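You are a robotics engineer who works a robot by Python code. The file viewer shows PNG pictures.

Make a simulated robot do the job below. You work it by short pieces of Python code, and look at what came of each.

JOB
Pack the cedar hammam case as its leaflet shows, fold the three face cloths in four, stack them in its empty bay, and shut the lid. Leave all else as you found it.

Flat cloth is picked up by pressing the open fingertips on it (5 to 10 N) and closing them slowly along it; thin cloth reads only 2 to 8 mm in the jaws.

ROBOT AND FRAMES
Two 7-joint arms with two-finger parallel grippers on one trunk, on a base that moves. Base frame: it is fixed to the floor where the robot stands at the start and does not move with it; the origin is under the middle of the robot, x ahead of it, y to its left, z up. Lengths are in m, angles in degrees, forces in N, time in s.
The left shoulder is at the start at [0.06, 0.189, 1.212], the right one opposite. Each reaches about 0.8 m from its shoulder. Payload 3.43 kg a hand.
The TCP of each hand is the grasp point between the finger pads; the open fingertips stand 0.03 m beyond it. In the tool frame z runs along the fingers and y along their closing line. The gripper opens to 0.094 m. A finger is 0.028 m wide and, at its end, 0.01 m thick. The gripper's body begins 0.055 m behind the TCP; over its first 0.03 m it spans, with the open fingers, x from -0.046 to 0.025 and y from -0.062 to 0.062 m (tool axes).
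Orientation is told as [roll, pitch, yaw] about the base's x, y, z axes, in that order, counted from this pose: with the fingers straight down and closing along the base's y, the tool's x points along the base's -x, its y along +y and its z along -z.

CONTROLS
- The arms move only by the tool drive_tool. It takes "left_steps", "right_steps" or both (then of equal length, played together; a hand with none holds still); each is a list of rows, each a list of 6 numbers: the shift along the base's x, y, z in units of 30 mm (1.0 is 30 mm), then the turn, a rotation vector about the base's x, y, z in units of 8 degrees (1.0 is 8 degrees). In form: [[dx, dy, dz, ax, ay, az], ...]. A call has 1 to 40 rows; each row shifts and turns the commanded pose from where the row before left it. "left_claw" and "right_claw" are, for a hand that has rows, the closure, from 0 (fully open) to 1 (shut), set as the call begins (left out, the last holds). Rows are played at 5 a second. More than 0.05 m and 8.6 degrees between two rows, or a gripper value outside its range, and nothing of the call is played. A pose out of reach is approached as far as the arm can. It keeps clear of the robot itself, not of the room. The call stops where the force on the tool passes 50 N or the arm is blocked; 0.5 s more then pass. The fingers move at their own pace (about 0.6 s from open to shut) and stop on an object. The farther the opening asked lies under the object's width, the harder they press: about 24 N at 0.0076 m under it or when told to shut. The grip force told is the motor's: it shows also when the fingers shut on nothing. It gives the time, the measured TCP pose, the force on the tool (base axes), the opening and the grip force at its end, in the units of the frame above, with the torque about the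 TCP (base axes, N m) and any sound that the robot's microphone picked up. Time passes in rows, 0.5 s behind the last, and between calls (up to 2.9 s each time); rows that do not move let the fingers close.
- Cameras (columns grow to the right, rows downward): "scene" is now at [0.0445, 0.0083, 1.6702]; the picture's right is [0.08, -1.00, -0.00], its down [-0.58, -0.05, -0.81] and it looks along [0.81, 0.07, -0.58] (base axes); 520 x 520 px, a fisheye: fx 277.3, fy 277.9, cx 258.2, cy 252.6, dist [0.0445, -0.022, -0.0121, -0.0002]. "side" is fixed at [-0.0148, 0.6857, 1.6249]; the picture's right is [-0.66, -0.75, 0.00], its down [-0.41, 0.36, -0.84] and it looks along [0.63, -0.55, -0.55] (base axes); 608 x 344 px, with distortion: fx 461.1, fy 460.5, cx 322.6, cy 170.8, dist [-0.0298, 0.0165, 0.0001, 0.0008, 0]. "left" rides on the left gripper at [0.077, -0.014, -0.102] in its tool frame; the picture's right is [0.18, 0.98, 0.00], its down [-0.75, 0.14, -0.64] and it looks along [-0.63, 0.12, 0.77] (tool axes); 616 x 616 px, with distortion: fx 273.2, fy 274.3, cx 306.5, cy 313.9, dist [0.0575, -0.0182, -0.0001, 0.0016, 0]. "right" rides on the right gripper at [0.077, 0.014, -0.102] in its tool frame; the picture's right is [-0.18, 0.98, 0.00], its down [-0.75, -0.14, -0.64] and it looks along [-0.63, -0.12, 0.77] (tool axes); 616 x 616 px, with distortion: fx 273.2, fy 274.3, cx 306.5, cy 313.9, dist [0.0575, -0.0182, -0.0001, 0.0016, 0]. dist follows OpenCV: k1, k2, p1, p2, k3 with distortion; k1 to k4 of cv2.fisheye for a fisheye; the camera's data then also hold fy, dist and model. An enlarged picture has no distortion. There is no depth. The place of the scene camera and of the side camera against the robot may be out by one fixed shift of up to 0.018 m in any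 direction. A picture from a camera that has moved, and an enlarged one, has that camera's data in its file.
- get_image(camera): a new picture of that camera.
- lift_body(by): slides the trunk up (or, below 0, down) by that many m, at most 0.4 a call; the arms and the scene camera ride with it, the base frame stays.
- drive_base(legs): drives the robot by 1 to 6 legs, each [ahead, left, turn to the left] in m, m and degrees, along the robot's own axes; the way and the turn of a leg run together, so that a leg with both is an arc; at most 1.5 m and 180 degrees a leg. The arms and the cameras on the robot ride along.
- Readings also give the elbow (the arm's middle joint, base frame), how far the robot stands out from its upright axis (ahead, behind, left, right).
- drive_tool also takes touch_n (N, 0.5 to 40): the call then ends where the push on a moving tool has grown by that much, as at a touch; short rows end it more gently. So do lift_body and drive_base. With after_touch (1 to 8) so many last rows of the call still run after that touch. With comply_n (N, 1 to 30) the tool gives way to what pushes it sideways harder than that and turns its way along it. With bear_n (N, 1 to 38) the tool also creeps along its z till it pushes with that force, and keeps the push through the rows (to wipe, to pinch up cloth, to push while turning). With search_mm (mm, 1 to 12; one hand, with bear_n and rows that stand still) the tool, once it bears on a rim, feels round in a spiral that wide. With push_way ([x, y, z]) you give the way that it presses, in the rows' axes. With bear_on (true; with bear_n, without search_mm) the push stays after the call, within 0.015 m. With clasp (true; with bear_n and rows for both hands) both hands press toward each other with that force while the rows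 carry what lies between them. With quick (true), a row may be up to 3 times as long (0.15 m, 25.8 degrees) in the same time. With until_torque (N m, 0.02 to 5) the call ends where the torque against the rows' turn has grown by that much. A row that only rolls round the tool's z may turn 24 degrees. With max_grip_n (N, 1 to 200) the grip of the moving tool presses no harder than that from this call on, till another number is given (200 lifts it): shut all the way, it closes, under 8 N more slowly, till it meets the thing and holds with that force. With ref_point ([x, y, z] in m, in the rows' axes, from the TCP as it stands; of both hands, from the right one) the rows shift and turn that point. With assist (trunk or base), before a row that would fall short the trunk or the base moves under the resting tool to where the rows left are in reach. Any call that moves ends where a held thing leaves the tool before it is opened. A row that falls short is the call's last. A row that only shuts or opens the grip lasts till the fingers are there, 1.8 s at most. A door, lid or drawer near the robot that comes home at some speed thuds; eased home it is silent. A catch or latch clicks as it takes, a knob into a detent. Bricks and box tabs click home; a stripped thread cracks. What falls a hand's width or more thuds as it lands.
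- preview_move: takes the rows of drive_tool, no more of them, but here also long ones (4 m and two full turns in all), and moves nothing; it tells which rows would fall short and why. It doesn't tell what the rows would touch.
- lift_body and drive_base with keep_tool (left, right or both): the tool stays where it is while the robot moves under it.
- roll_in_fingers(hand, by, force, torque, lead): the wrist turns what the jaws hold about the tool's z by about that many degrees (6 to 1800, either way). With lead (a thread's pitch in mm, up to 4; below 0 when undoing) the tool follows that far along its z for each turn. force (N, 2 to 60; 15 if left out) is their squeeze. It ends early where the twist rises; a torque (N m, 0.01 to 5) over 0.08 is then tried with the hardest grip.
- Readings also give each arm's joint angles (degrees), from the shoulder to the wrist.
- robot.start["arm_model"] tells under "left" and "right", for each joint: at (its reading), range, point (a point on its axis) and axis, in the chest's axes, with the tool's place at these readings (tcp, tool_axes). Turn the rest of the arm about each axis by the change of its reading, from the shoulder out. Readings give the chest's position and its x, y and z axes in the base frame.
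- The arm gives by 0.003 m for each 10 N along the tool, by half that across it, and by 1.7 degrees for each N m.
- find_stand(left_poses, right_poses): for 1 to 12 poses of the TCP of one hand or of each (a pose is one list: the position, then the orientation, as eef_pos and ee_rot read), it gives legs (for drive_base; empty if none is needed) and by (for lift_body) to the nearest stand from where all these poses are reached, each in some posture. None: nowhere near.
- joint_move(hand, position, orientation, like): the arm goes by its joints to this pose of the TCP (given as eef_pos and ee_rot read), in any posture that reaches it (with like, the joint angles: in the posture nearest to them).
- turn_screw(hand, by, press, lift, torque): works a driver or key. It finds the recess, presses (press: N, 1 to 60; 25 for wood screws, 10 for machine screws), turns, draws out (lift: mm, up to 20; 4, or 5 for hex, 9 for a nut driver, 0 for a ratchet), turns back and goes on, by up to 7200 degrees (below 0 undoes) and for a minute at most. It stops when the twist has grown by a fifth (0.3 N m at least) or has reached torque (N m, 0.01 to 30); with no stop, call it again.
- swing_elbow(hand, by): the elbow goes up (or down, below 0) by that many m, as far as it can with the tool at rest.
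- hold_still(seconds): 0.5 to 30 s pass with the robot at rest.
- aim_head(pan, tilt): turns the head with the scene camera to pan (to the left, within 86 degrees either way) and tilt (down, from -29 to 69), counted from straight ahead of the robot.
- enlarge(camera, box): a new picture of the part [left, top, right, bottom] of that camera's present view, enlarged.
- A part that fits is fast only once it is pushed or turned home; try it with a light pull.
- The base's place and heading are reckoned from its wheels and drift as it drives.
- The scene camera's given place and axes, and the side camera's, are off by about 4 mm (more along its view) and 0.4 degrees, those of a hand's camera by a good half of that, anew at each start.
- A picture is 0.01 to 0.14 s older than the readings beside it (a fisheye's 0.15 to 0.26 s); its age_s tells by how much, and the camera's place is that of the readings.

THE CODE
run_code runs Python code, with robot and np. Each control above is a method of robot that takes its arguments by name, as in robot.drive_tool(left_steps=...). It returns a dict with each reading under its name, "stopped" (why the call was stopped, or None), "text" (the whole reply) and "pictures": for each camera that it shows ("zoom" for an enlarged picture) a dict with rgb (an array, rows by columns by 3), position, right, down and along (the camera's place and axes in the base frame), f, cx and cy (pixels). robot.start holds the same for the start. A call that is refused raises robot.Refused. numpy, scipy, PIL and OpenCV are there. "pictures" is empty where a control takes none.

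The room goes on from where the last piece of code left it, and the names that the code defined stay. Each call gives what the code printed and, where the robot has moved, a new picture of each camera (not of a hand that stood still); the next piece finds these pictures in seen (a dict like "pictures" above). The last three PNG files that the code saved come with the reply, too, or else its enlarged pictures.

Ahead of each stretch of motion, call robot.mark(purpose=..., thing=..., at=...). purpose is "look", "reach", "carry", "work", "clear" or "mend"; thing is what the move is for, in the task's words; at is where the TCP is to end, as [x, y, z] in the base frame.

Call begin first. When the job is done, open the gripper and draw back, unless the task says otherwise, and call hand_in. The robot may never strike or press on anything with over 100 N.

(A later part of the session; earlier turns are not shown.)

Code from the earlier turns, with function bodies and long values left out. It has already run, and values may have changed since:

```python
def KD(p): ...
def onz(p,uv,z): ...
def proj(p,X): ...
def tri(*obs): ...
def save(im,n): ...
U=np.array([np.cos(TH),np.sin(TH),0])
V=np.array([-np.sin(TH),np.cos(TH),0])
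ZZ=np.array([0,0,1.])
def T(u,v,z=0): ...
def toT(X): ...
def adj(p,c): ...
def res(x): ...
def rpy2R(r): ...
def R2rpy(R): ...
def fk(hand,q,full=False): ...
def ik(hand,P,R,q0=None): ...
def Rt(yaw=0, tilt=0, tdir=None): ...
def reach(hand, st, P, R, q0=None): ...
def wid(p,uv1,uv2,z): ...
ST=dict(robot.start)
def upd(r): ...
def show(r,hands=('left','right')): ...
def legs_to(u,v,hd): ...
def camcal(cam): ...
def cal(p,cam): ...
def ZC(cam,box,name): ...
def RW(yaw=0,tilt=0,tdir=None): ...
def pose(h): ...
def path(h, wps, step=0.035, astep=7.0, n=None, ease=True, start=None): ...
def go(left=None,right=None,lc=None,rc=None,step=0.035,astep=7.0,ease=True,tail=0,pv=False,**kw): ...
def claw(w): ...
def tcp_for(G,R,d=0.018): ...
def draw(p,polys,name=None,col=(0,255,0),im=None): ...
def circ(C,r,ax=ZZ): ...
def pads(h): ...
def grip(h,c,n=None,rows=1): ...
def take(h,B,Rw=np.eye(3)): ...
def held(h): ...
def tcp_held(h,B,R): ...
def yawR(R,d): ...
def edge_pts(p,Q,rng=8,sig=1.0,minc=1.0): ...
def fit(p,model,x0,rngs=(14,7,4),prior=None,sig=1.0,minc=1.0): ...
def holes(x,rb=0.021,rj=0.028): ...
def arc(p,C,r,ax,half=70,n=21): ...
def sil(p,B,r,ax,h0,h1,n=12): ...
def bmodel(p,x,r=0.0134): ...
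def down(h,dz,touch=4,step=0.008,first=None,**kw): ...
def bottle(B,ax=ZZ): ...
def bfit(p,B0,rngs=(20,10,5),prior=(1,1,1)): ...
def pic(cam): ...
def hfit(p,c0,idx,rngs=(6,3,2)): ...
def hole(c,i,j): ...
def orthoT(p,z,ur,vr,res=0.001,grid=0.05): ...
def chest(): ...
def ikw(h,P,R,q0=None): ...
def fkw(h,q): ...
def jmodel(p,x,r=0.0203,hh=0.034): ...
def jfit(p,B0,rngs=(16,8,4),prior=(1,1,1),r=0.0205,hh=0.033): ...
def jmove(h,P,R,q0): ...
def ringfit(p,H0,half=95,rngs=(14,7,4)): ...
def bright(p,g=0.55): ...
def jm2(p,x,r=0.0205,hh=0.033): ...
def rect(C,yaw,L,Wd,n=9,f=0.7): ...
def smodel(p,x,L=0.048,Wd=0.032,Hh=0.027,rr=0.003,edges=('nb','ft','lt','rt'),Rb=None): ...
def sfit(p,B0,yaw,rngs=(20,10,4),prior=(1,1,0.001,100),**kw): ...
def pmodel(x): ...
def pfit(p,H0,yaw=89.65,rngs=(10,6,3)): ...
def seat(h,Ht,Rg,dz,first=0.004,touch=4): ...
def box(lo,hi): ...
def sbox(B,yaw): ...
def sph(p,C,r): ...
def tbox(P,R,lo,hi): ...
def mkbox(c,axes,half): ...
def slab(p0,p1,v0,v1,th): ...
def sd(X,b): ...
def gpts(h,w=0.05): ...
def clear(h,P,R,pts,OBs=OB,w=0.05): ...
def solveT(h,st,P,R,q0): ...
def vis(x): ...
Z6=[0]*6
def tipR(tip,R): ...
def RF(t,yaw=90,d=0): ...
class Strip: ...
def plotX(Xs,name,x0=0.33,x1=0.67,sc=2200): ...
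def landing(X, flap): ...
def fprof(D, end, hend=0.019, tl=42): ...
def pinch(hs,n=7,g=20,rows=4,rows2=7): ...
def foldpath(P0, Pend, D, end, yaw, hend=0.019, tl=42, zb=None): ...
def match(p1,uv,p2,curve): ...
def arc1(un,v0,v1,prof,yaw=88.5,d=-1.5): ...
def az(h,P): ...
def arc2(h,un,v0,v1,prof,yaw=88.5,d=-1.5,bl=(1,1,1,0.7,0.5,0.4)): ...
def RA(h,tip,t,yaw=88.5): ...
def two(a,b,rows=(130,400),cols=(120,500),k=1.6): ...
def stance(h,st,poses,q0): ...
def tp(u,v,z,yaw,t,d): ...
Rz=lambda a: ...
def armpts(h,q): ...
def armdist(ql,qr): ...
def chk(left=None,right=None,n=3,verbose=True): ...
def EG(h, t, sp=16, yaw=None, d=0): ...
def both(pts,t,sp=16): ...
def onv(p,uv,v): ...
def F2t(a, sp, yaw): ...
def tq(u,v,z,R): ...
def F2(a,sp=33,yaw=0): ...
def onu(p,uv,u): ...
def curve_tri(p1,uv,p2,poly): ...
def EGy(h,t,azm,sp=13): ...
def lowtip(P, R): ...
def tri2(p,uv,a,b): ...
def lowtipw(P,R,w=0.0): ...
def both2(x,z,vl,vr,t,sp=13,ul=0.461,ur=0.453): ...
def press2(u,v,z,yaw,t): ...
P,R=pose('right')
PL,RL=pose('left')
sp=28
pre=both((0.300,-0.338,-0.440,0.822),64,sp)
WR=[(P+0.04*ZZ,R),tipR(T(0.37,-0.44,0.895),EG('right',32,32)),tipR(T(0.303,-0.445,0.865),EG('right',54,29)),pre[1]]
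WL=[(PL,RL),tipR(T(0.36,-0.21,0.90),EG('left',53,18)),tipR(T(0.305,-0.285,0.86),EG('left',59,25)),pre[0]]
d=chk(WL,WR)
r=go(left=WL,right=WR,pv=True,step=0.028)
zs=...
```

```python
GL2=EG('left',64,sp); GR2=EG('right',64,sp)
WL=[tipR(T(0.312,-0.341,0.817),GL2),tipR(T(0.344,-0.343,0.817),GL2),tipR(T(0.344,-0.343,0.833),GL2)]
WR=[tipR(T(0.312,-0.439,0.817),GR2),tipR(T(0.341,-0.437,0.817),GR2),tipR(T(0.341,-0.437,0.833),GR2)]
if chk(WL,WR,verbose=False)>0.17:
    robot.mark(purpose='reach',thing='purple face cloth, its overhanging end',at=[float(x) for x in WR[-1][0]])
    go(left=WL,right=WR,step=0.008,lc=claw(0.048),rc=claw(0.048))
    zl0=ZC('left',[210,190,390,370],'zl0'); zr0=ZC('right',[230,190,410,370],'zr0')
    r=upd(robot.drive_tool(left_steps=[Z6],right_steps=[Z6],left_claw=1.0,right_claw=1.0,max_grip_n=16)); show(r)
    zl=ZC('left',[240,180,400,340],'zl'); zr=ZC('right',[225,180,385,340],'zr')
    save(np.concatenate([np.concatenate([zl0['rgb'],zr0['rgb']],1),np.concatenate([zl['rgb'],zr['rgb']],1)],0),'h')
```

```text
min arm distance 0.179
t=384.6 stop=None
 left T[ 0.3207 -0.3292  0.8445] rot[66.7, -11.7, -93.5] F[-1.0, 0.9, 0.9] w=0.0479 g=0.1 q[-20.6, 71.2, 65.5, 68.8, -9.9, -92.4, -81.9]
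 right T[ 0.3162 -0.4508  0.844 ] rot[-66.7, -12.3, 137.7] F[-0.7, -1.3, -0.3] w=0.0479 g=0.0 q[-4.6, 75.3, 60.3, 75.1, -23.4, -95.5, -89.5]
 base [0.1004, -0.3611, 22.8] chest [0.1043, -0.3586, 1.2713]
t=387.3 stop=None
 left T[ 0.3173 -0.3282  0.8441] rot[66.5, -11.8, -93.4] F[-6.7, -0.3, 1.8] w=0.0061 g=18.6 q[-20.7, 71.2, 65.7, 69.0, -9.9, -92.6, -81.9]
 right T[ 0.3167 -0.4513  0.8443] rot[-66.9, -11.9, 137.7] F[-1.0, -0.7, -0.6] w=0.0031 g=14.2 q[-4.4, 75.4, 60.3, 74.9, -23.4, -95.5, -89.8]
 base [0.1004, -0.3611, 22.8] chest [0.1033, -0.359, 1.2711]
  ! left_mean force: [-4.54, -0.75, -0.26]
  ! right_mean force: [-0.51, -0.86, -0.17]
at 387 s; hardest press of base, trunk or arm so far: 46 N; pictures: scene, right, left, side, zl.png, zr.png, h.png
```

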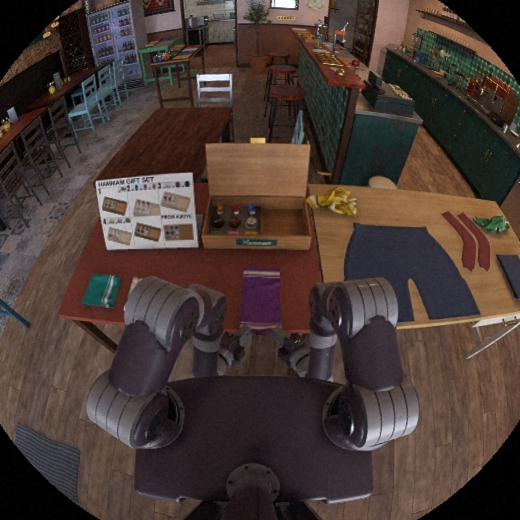

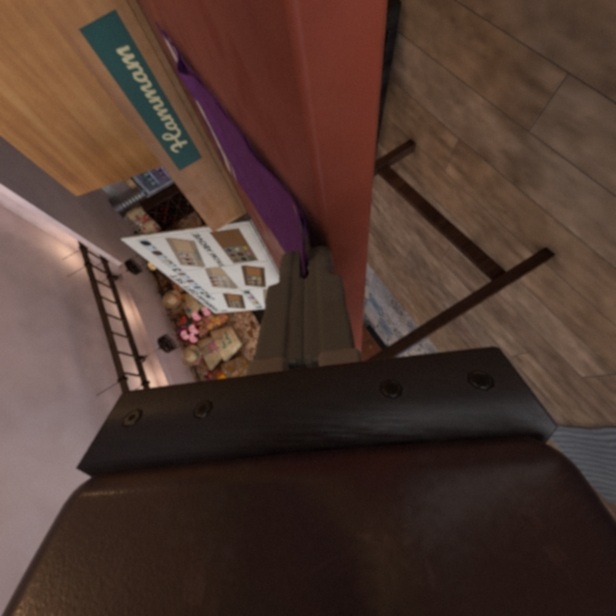

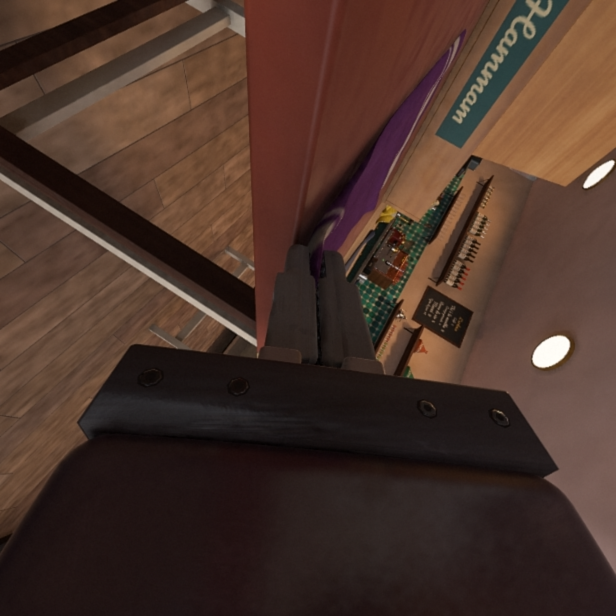

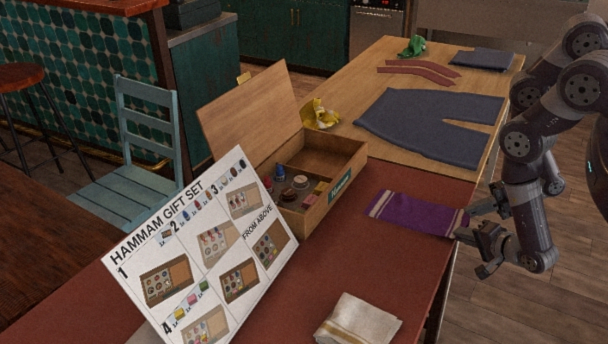

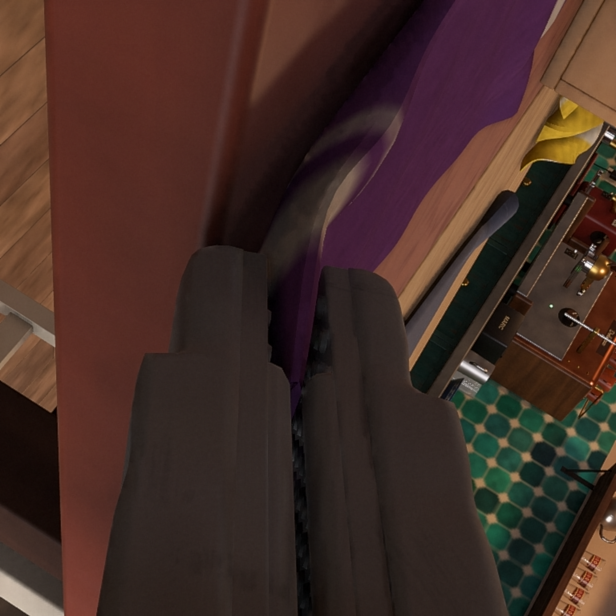

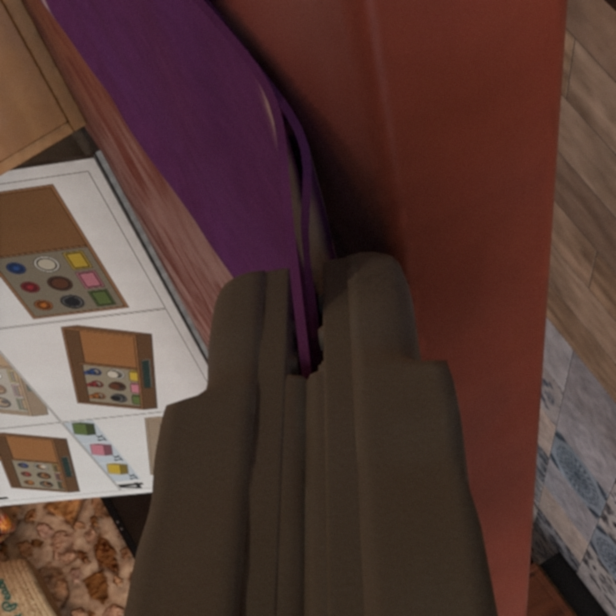

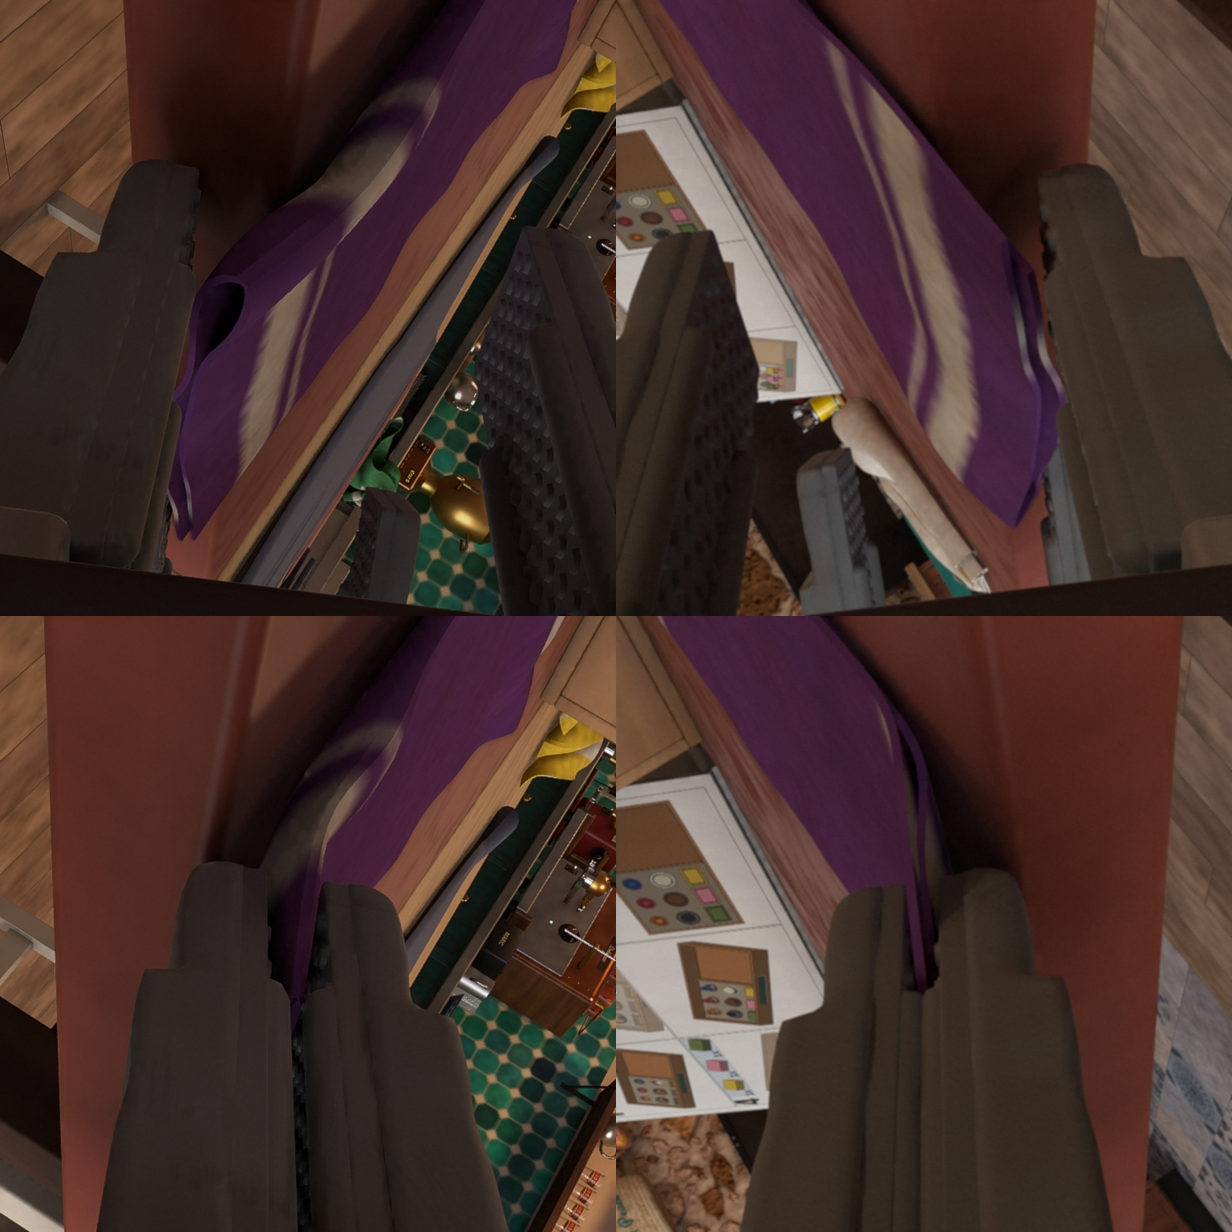

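```python
robot.mark(purpose='work',thing='purple face cloth, second fold',at=[float(x) for x in T(0.41,-0.33,1.11)])
a,b=both((0.338,-0.342,-0.437,0.842),64,sp)
go(left=[a],right=[b],step=0.01,ease=False,tail=1)
if ST['left_grip_width']<0.0045:
    plan=[both((0.352,-0.342,-0.437,0.88),60,sp),both((0.385,-0.342,-0.437,0.95),54,sp),both((0.42,-0.342,-0.437,1.03),50,sp),both((0.435,-0.342,-0.437,1.098),48,sp)]
    WL=[p[0] for p in plan]; WR=[p[1] for p in plan]
    d=chk(WL,WR); r=go(left=WL,right=WR,pv=True,step=0.028)
    if d>0.165 and 'every row' in r['text']:
        go(left=WL,right=WR,step=0.028)
        zs=ZC('scene',[205,225,325,335],'zs')
```

```text
t=388.1 stop=None
 left T[ 0.3168 -0.328   0.8541] rot[67.1, -12.0, -93.5] F[-1.0, 0.3, 0.6] w=0.0061 g=18.6 q[-20.7, 69.1, 66.7, 70.7, -10.0, -93.8, -81.8]
 right T[ 0.3139 -0.4505  0.8532] rot[-66.9, -11.9, 137.7] F[-0.4, -0.7, -0.3] w=0.0031 g=13.8 q[-4.9, 73.3, 61.4, 77.0, -23.1, -96.5, -90.0]
 base [0.1005, -0.3611, 22.8] chest [0.1042, -0.3587, 1.2711]
at 388 s; hardest press of base, trunk or arm so far: 46 N; pictures: scene, right, left, side
```

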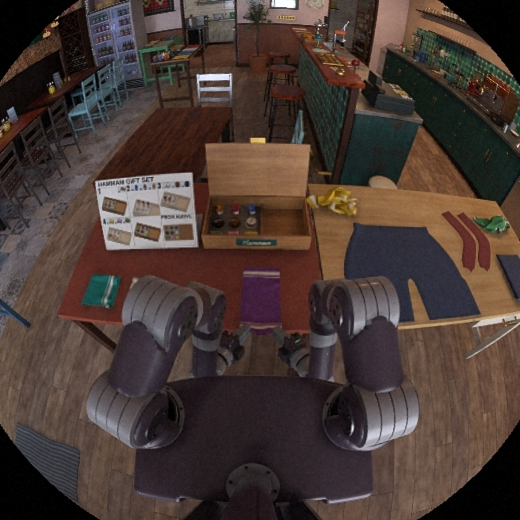

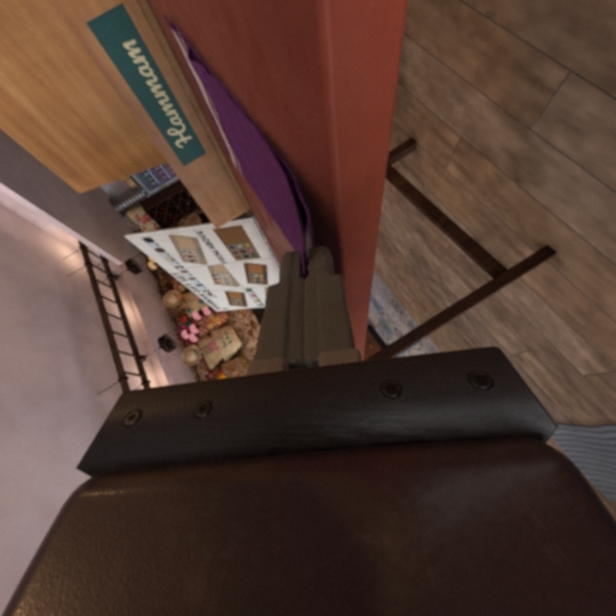

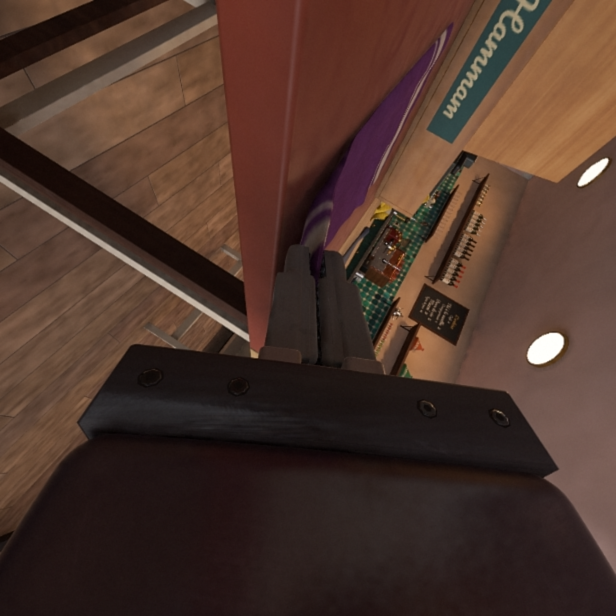

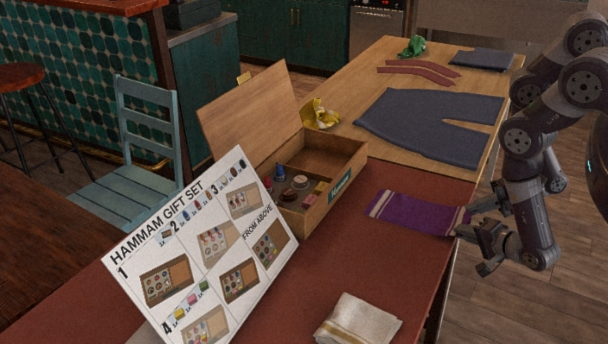

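```python
plan=[both((0.352,-0.342,-0.437,0.88),60,sp),both((0.385,-0.342,-0.437,0.95),54,sp),both((0.42,-0.342,-0.437,1.03),50,sp),both((0.435,-0.342,-0.437,1.095),48,sp)]
WL=[p[0] for p in plan]; WR=[p[1] for p in plan]
d=chk(WL,WR); r=go(left=WL,right=WR,pv=True,step=0.028)
if d>0.165 and 'every row' in r['text']:
    go(left=WL,right=WR,step=0.028)
    zs0=ZC('scene',[205,225,325,335],'zs0')
    if ST['left_grip_width']>0.0015 and ST['right_grip_width']>0.0015:
        r=upd(robot.drive_base(legs=[[-0.12,0.0,0.0]])); show(r)
        zs=ZC('scene',[205,225,325,335],'zs'); zp=ZC('side',[395,130,535,290],'zp')
        pl=pic('left');pr=pic('right')
```

```text
d 0.18 [-19, 56, 67, 82, -12, -88, -81] 0.0 [-4, 61, 61, 88, -24, -91, -88] 0.0
d 0.18 [-15, 37, 61, 98, -17, -74, -77] 0.0 [-3, 42, 54, 105, -26, -77, -82] 0.0
d 0.18 [-12, 22, 50, 110, -23, -57, -69] 0.0 [-2, 26, 44, 116, -30, -60, -72] 0.0
d 0.18 [-11, 13, 41, 116, -29, -44, -61] 0.0 [-2, 16, 34, 122, -36, -48, -62] 0.0
min arm distance 0.179
11 every row is in reach
t=390.9 stop=None
 left T[ 0.4167 -0.3283  1.1126] rot[51.7, -18.3, -89.4] F[-0.9, 0.4, 0.7] w=0.0058 g=14.7 q[-11.5, 11.6, 42.4, 114.8, -29.1, -43.9, -60.5]
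 right T[ 0.4159 -0.4519  1.1124] rot[-51.4, -18.3, 133.8] F[-0.7, -0.7, -0.2] w=0.0031 g=14.7 q[-1.7, 15.0, 36.2, 120.9, -37.0, -47.2, -61.1]
 base [0.1004, -0.3611, 22.8] chest [0.1047, -0.3585, 1.2711]
t=392.8 stop=None
 left T[ 0.2923 -0.3291  1.1139] rot[51.7, -18.3, -89.2] F[-0.6, 0.0, 0.6] w=0.0058 g=14.5 q[-11.7, 11.3, 42.4, 115.0, -28.9, -43.9, -60.5]
 right T[ 0.2925 -0.4527  1.1133] rot[-51.6, -18.3, 134.0] F[-0.8, -0.6, -0.3] w=0.0031 g=14.0 q[-1.7, 14.9, 36.2, 121.0, -36.9, -47.3, -61.2]
 base [-0.0128, -0.4107, 23.1] chest [-0.0089, -0.407, 1.2711]
at 393 s; hardest press of base, trunk or arm so far: 46 N; pictures: scene, right, left, side, zs0.png, zs.png, zp.png
```

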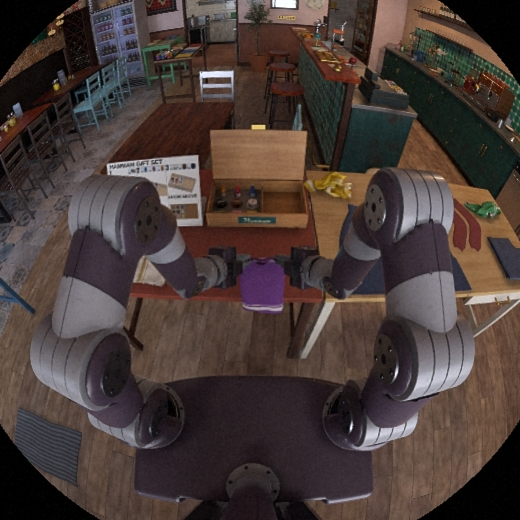

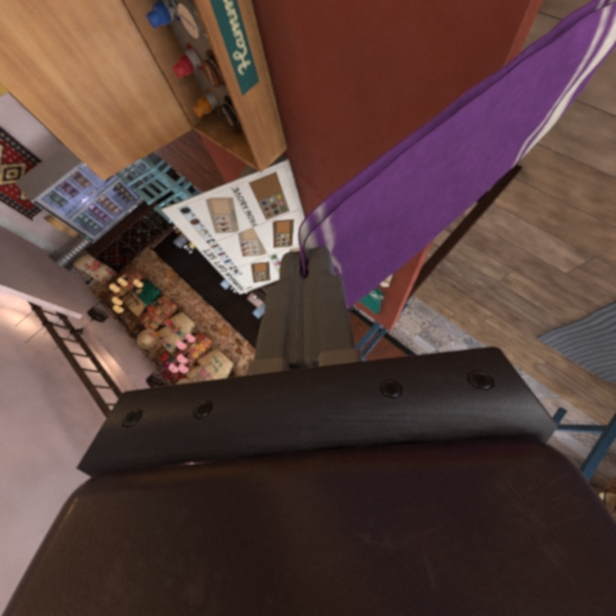

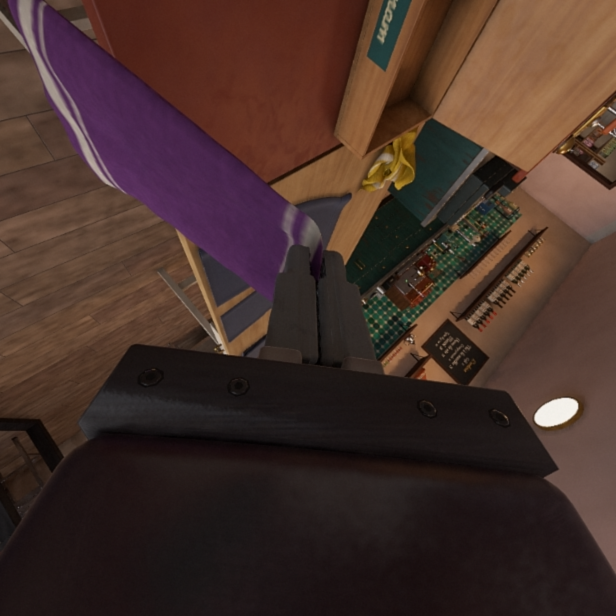

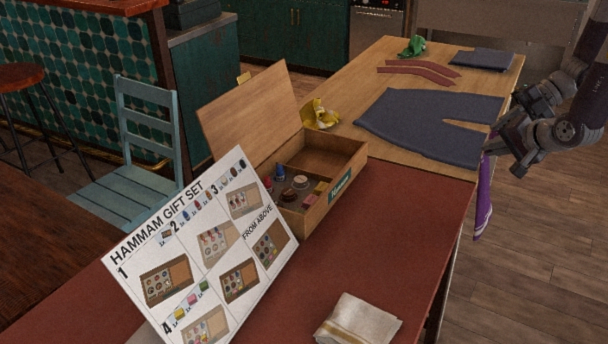

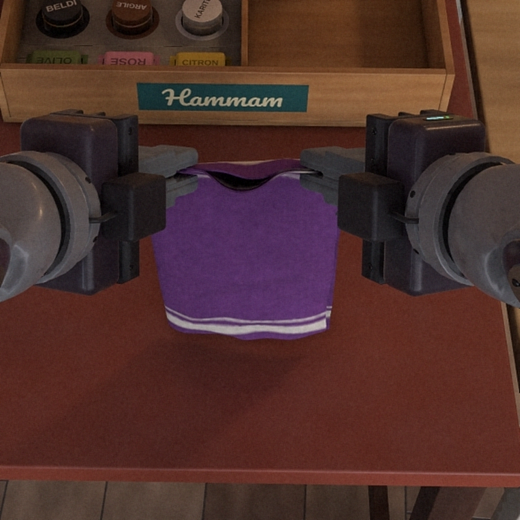

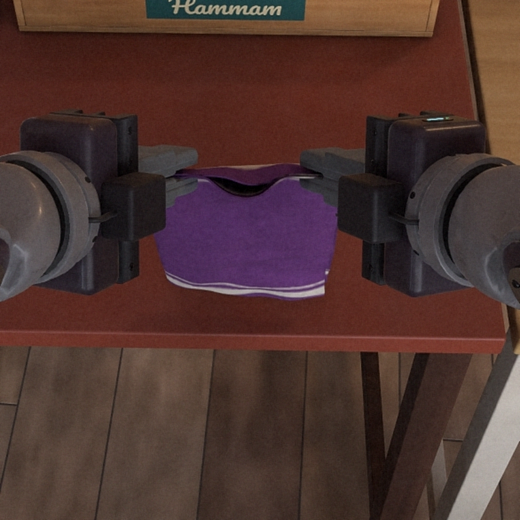

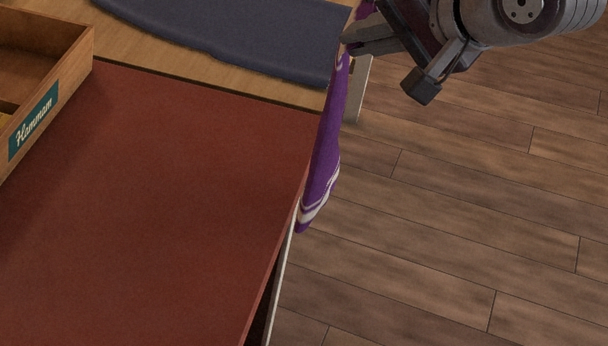

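```python
pl=pic('left');pr=pic('right')
zs=ZC('scene',[205,235,325,345],'zs'); zp=ZC('side',[415,130,535,270],'zp')
save(np.concatenate([pl['rgb'],pr['rgb']],1),'h')
print('front edge R',toT(onz(pr,[(528,5)],0.819)),toT(onz(pr,[(388,325)],0.819)),'L',toT(onz(pl,[(90,5)],0.819)),toT(onz(pl,[(103,45)],0.819)))
```

```text
front edge R [ 0.3406 -0.4269  0.819 ] [0.354 0.36  0.819] L [ 0.3395 -0.355   0.819 ] [ 0.3376 -0.3794  0.819 ]
at 396 s; hardest press of base, trunk or arm so far: 46 N; pictures: zs.png, zp.png, h.png
```

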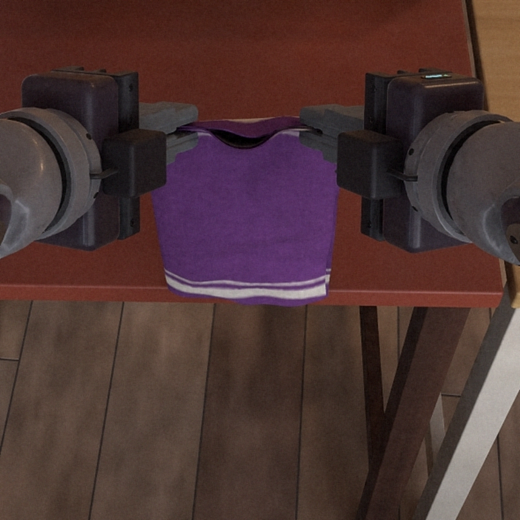

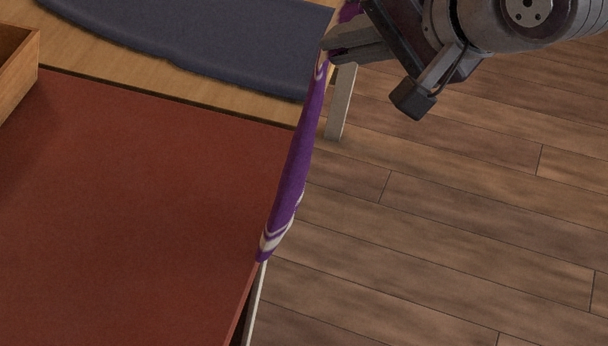

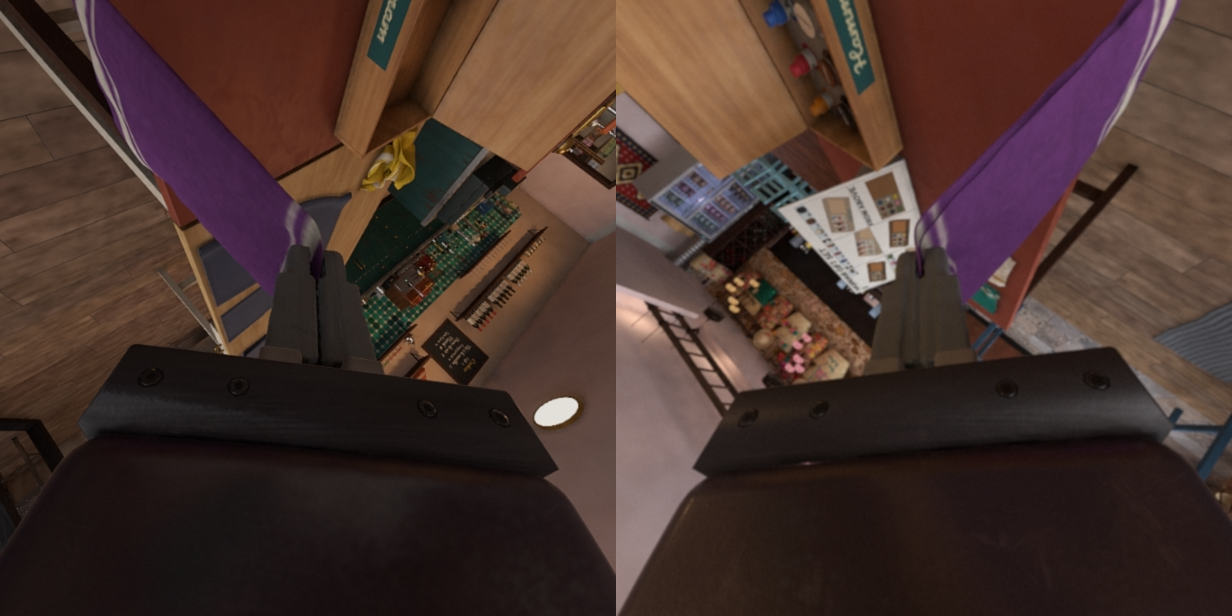

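```python
vl,vr=-0.343,-0.440
plan=[both((0.308,vl,vr,1.065),48,sp),both((0.315,vl,vr,1.042),48,sp),both((0.345,vl,vr,1.036),48,sp),both((0.39,vl,vr,1.003),49,sp),both((0.425,vl,vr,0.974),50,sp),both((0.452,vl,vr,0.951),50,sp)]
WL=[p[0] for p in plan]; WR=[p[1] for p in plan]
d=chk(WL,WR); r=go(left=WL,right=WR,pv=True,step=0.017)
if d>0.165 and 'every row' in r['text']:
    robot.mark(purpose='work',thing='purple face cloth, second fold',at=[float(x) for x in WL[-1][0]])
    go(left=WL,right=WR,step=0.017)
    pl=pic('left');pr=pic('right')
    zs=ZC('scene',[215,235,315,335],'zs'); zp=ZC('side',[395,160,505,270],'zp')
    save(orthoT(zs,0.822,(0.28,0.52),(-0.52,-0.26),0.0004),'o')
```

```text
d 0.182 [-12, 16, 46, 112, -27, -48, -63] 0.0 [-2, 20, 40, 118, -34, -52, -65] 0.0
d 0.182 [-11, 21, 47, 108, -27, -50, -65] 0.0 [-2, 24, 41, 114, -33, -53, -67] 0.0
d 0.182 [-10, 25, 44, 102, -29, -47, -62] 0.0 [-1, 28, 39, 109, -35, -50, -64] 0.0
d 0.182 [-9, 37, 41, 91, -32, -45, -61] 0.0 [-1, 39, 36, 97, -37, -48, -62] 0.0
d 0.182 [-8, 46, 38, 81, -33, -43, -59] 0.0 [-1, 48, 33, 88, -38, -46, -60] 0.0
d 0.182 [-8, 54, 35, 74, -36, -41, -56] 0.0 [-1, 56, 30, 80, -41, -44, -57] 0.0
min arm distance 0.181
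15 every row is in reach
t=400.7 stop=None
 left T[ 0.4331 -0.329   0.9674] rot[53.5, -17.7, -89.8] F[-0.9, 0.3, 0.5] w=0.0058 g=14.5 q[-8.0, 53.3, 36.1, 73.5, -35.6, -40.9, -56.5]
 right T[ 0.4334 -0.4539  0.967 ] rot[-53.4, -17.5, 134.2] F[-0.5, -1.2, -0.3] w=0.0031 g=14.5 q[-0.8, 54.9, 31.3, 79.5, -40.2, -43.9, -57.5]
 base [-0.0128, -0.4107, 23.1] chest [-0.0057, -0.4055, 1.2713]
at 401 s; hardest press of base, trunk or arm so far: 46 N; pictures: scene, right, left, side, zs.png, zp.png, o.png
```

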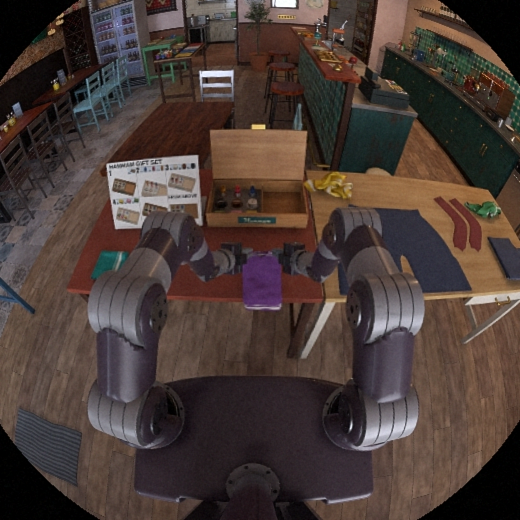

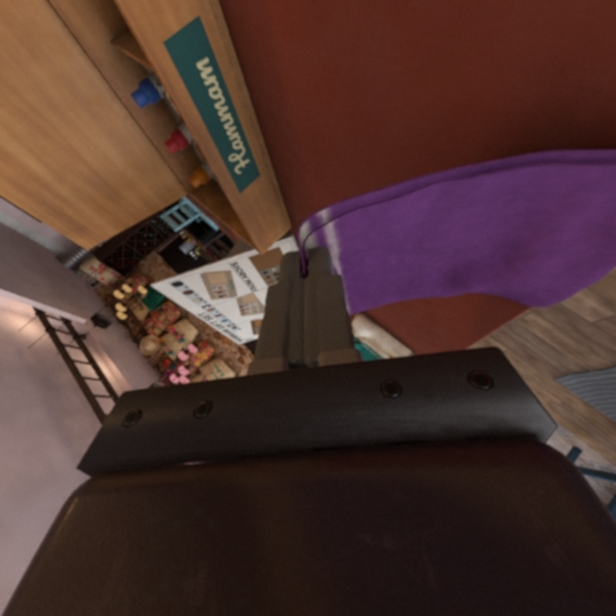

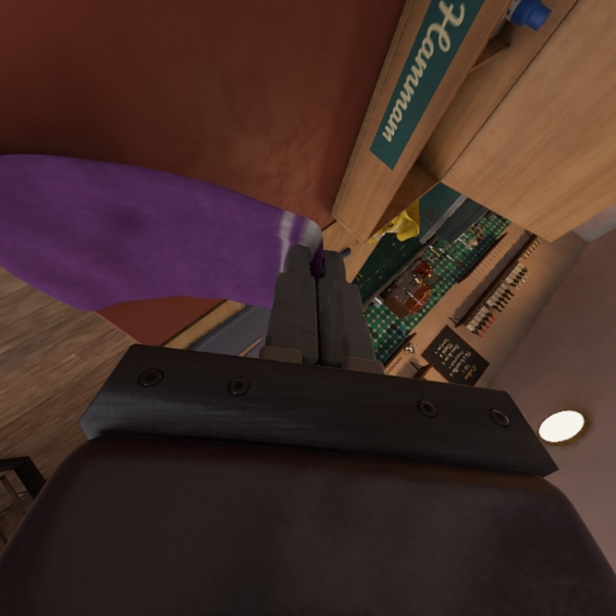

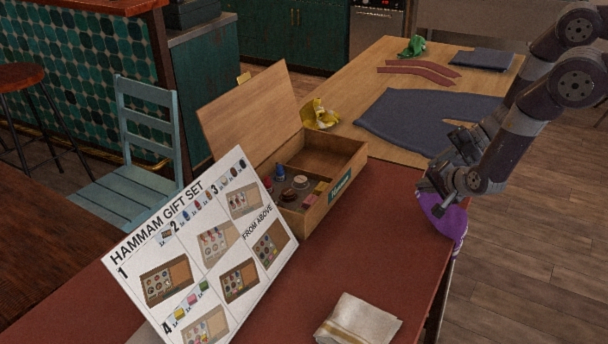

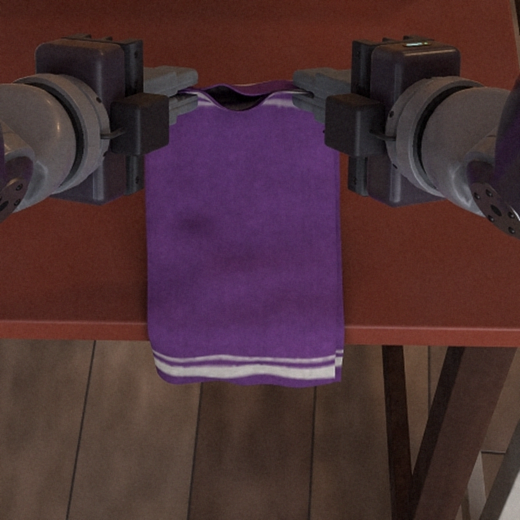

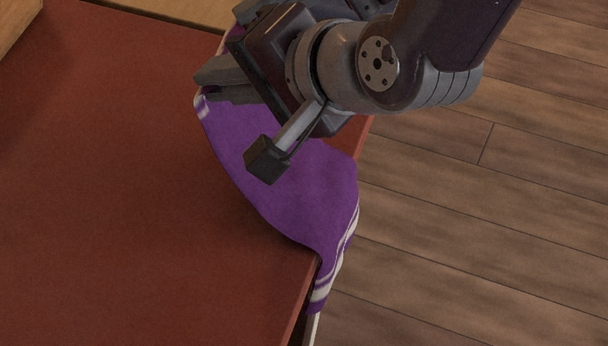

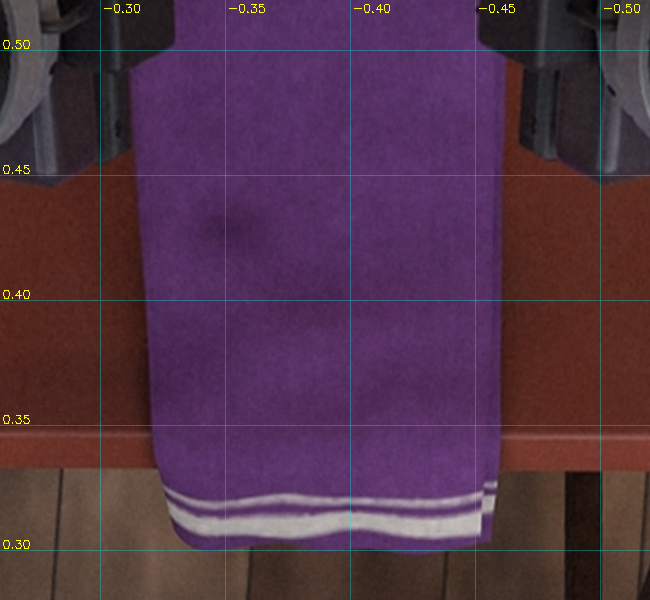

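```python
a,b=both((0.482,vl,vr,0.951),50,sp)
go(left=[a],right=[b],step=0.01)
pl=pic('left');pr=pic('right')
zs=ZC('scene',[215,235,315,335],'zs'); zp=ZC('side',[395,160,505,270],'zp')
save(orthoT(zs,0.822,(0.28,0.52),(-0.52,-0.26),0.0004),'o')
```

```text
t=402.6 stop=None
 left T[ 0.4624 -0.3277  0.969 ] rot[53.5, -17.6, -89.8] F[-0.8, 0.0, 0.6] w=0.0058 g=14.3 q[-7.4, 57.7, 31.5, 68.5, -40.3, -36.9, -51.2]
 right T[ 0.4614 -0.4543  0.9681] rot[-53.4, -17.5, 134.2] F[-0.9, -1.1, 0.1] w=0.0031 g=15.0 q[-0.6, 58.8, 27.3, 74.6, -44.1, -40.2, -52.4]
 base [-0.0128, -0.4107, 23.1] chest [-0.0056, -0.4054, 1.2713]
at 403 s; hardest press of base, trunk or arm so far: 46 N; pictures: scene, right, left, side, zs.png, zp.png, o.png
```

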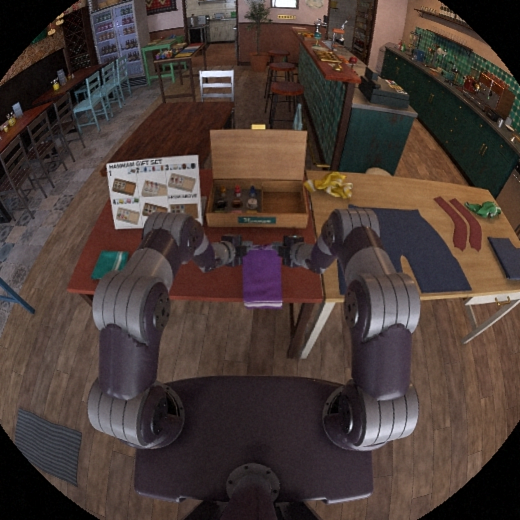

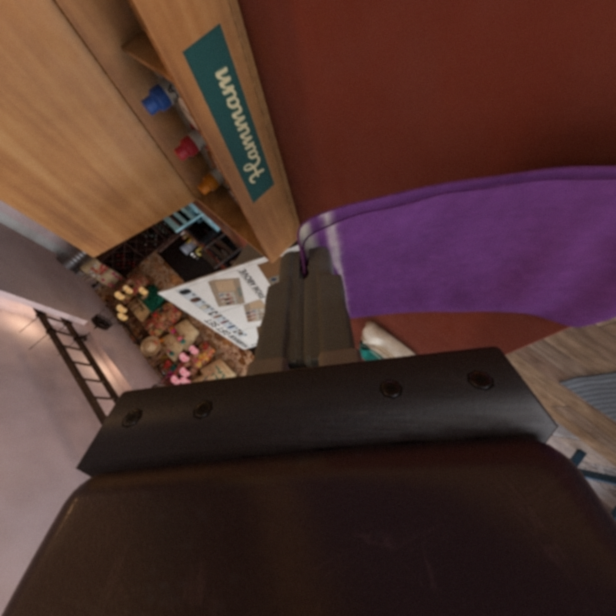

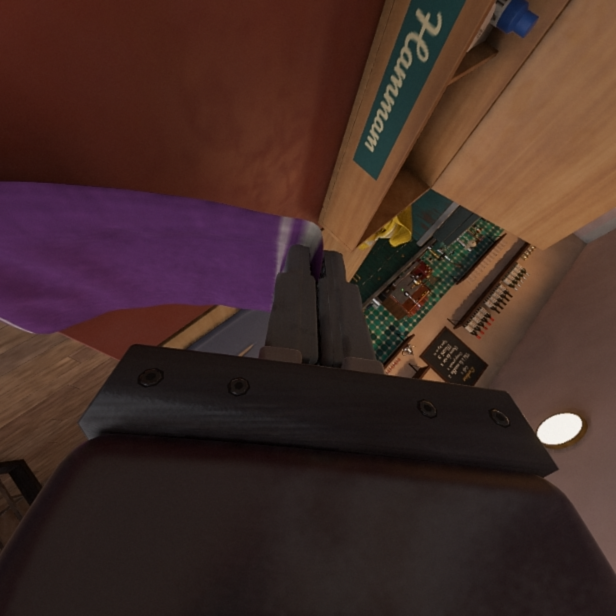

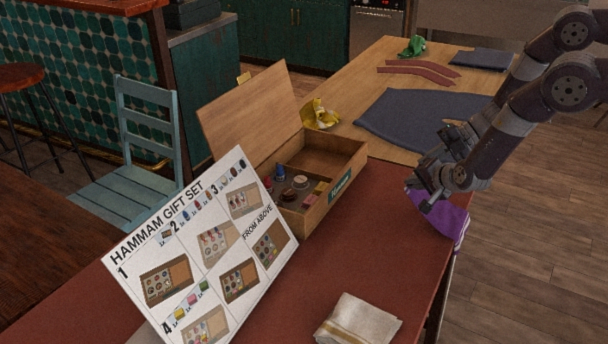

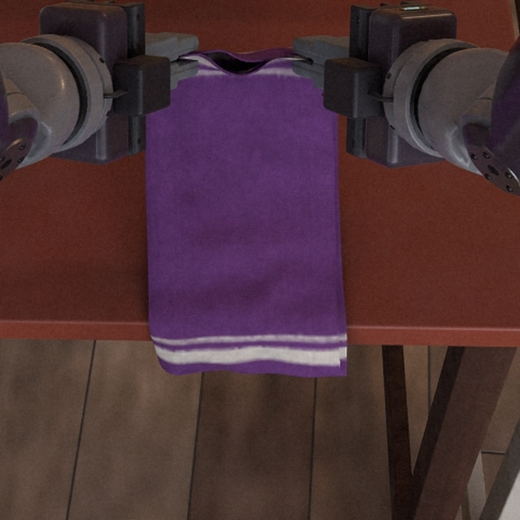

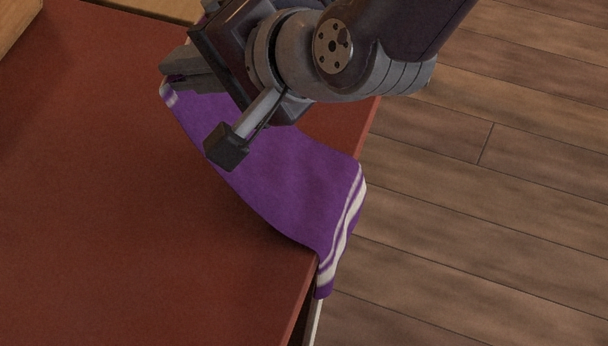

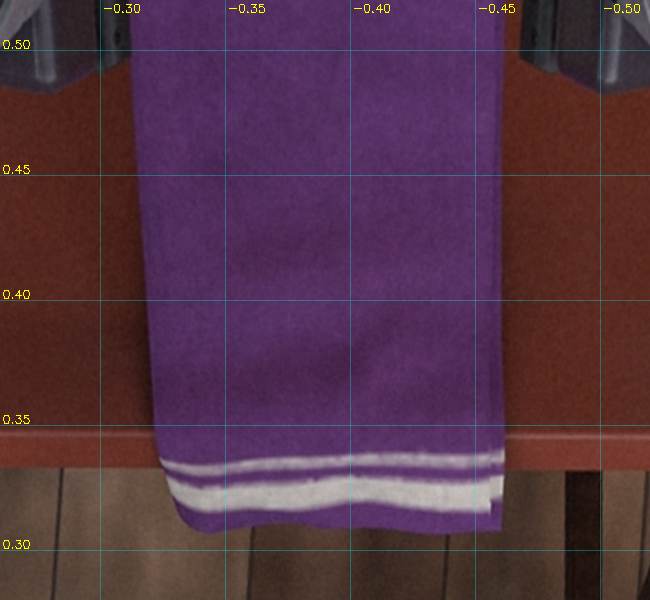

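```python
a,b=both((0.509,vl,vr,0.949),51,sp)
go(left=[a],right=[b],step=0.01)
pl=pic('left');pr=pic('right')
zs=ZC('scene',[215,235,315,335],'zs'); zp=ZC('side',[395,160,505,270],'zp')
save(orthoT(zs,0.822,(0.28,0.52),(-0.52,-0.26),0.0004),'o')
```

```text
t=404.8 stop=None
 left T[ 0.488  -0.3298  0.9652] rot[54.1, -16.8, -90.6] F[-1.1, 0.6, 0.7] w=0.0058 g=14.6 q[-7.3, 63.1, 27.2, 63.0, -44.3, -34.1, -47.4]
 right T[ 0.4887 -0.4541  0.9656] rot[-54.5, -17.2, 135.0] F[-0.8, -1.5, 0.3] w=0.0031 g=14.2 q[-0.4, 63.9, 23.4, 68.7, -48.0, -38.0, -48.1]
 base [-0.0128, -0.4107, 23.1] chest [-0.0054, -0.4054, 1.2713]
at 405 s; hardest press of base, trunk or arm so far: 46 N; pictures: scene, right, left, side, zs.png, zp.png, o.png
```

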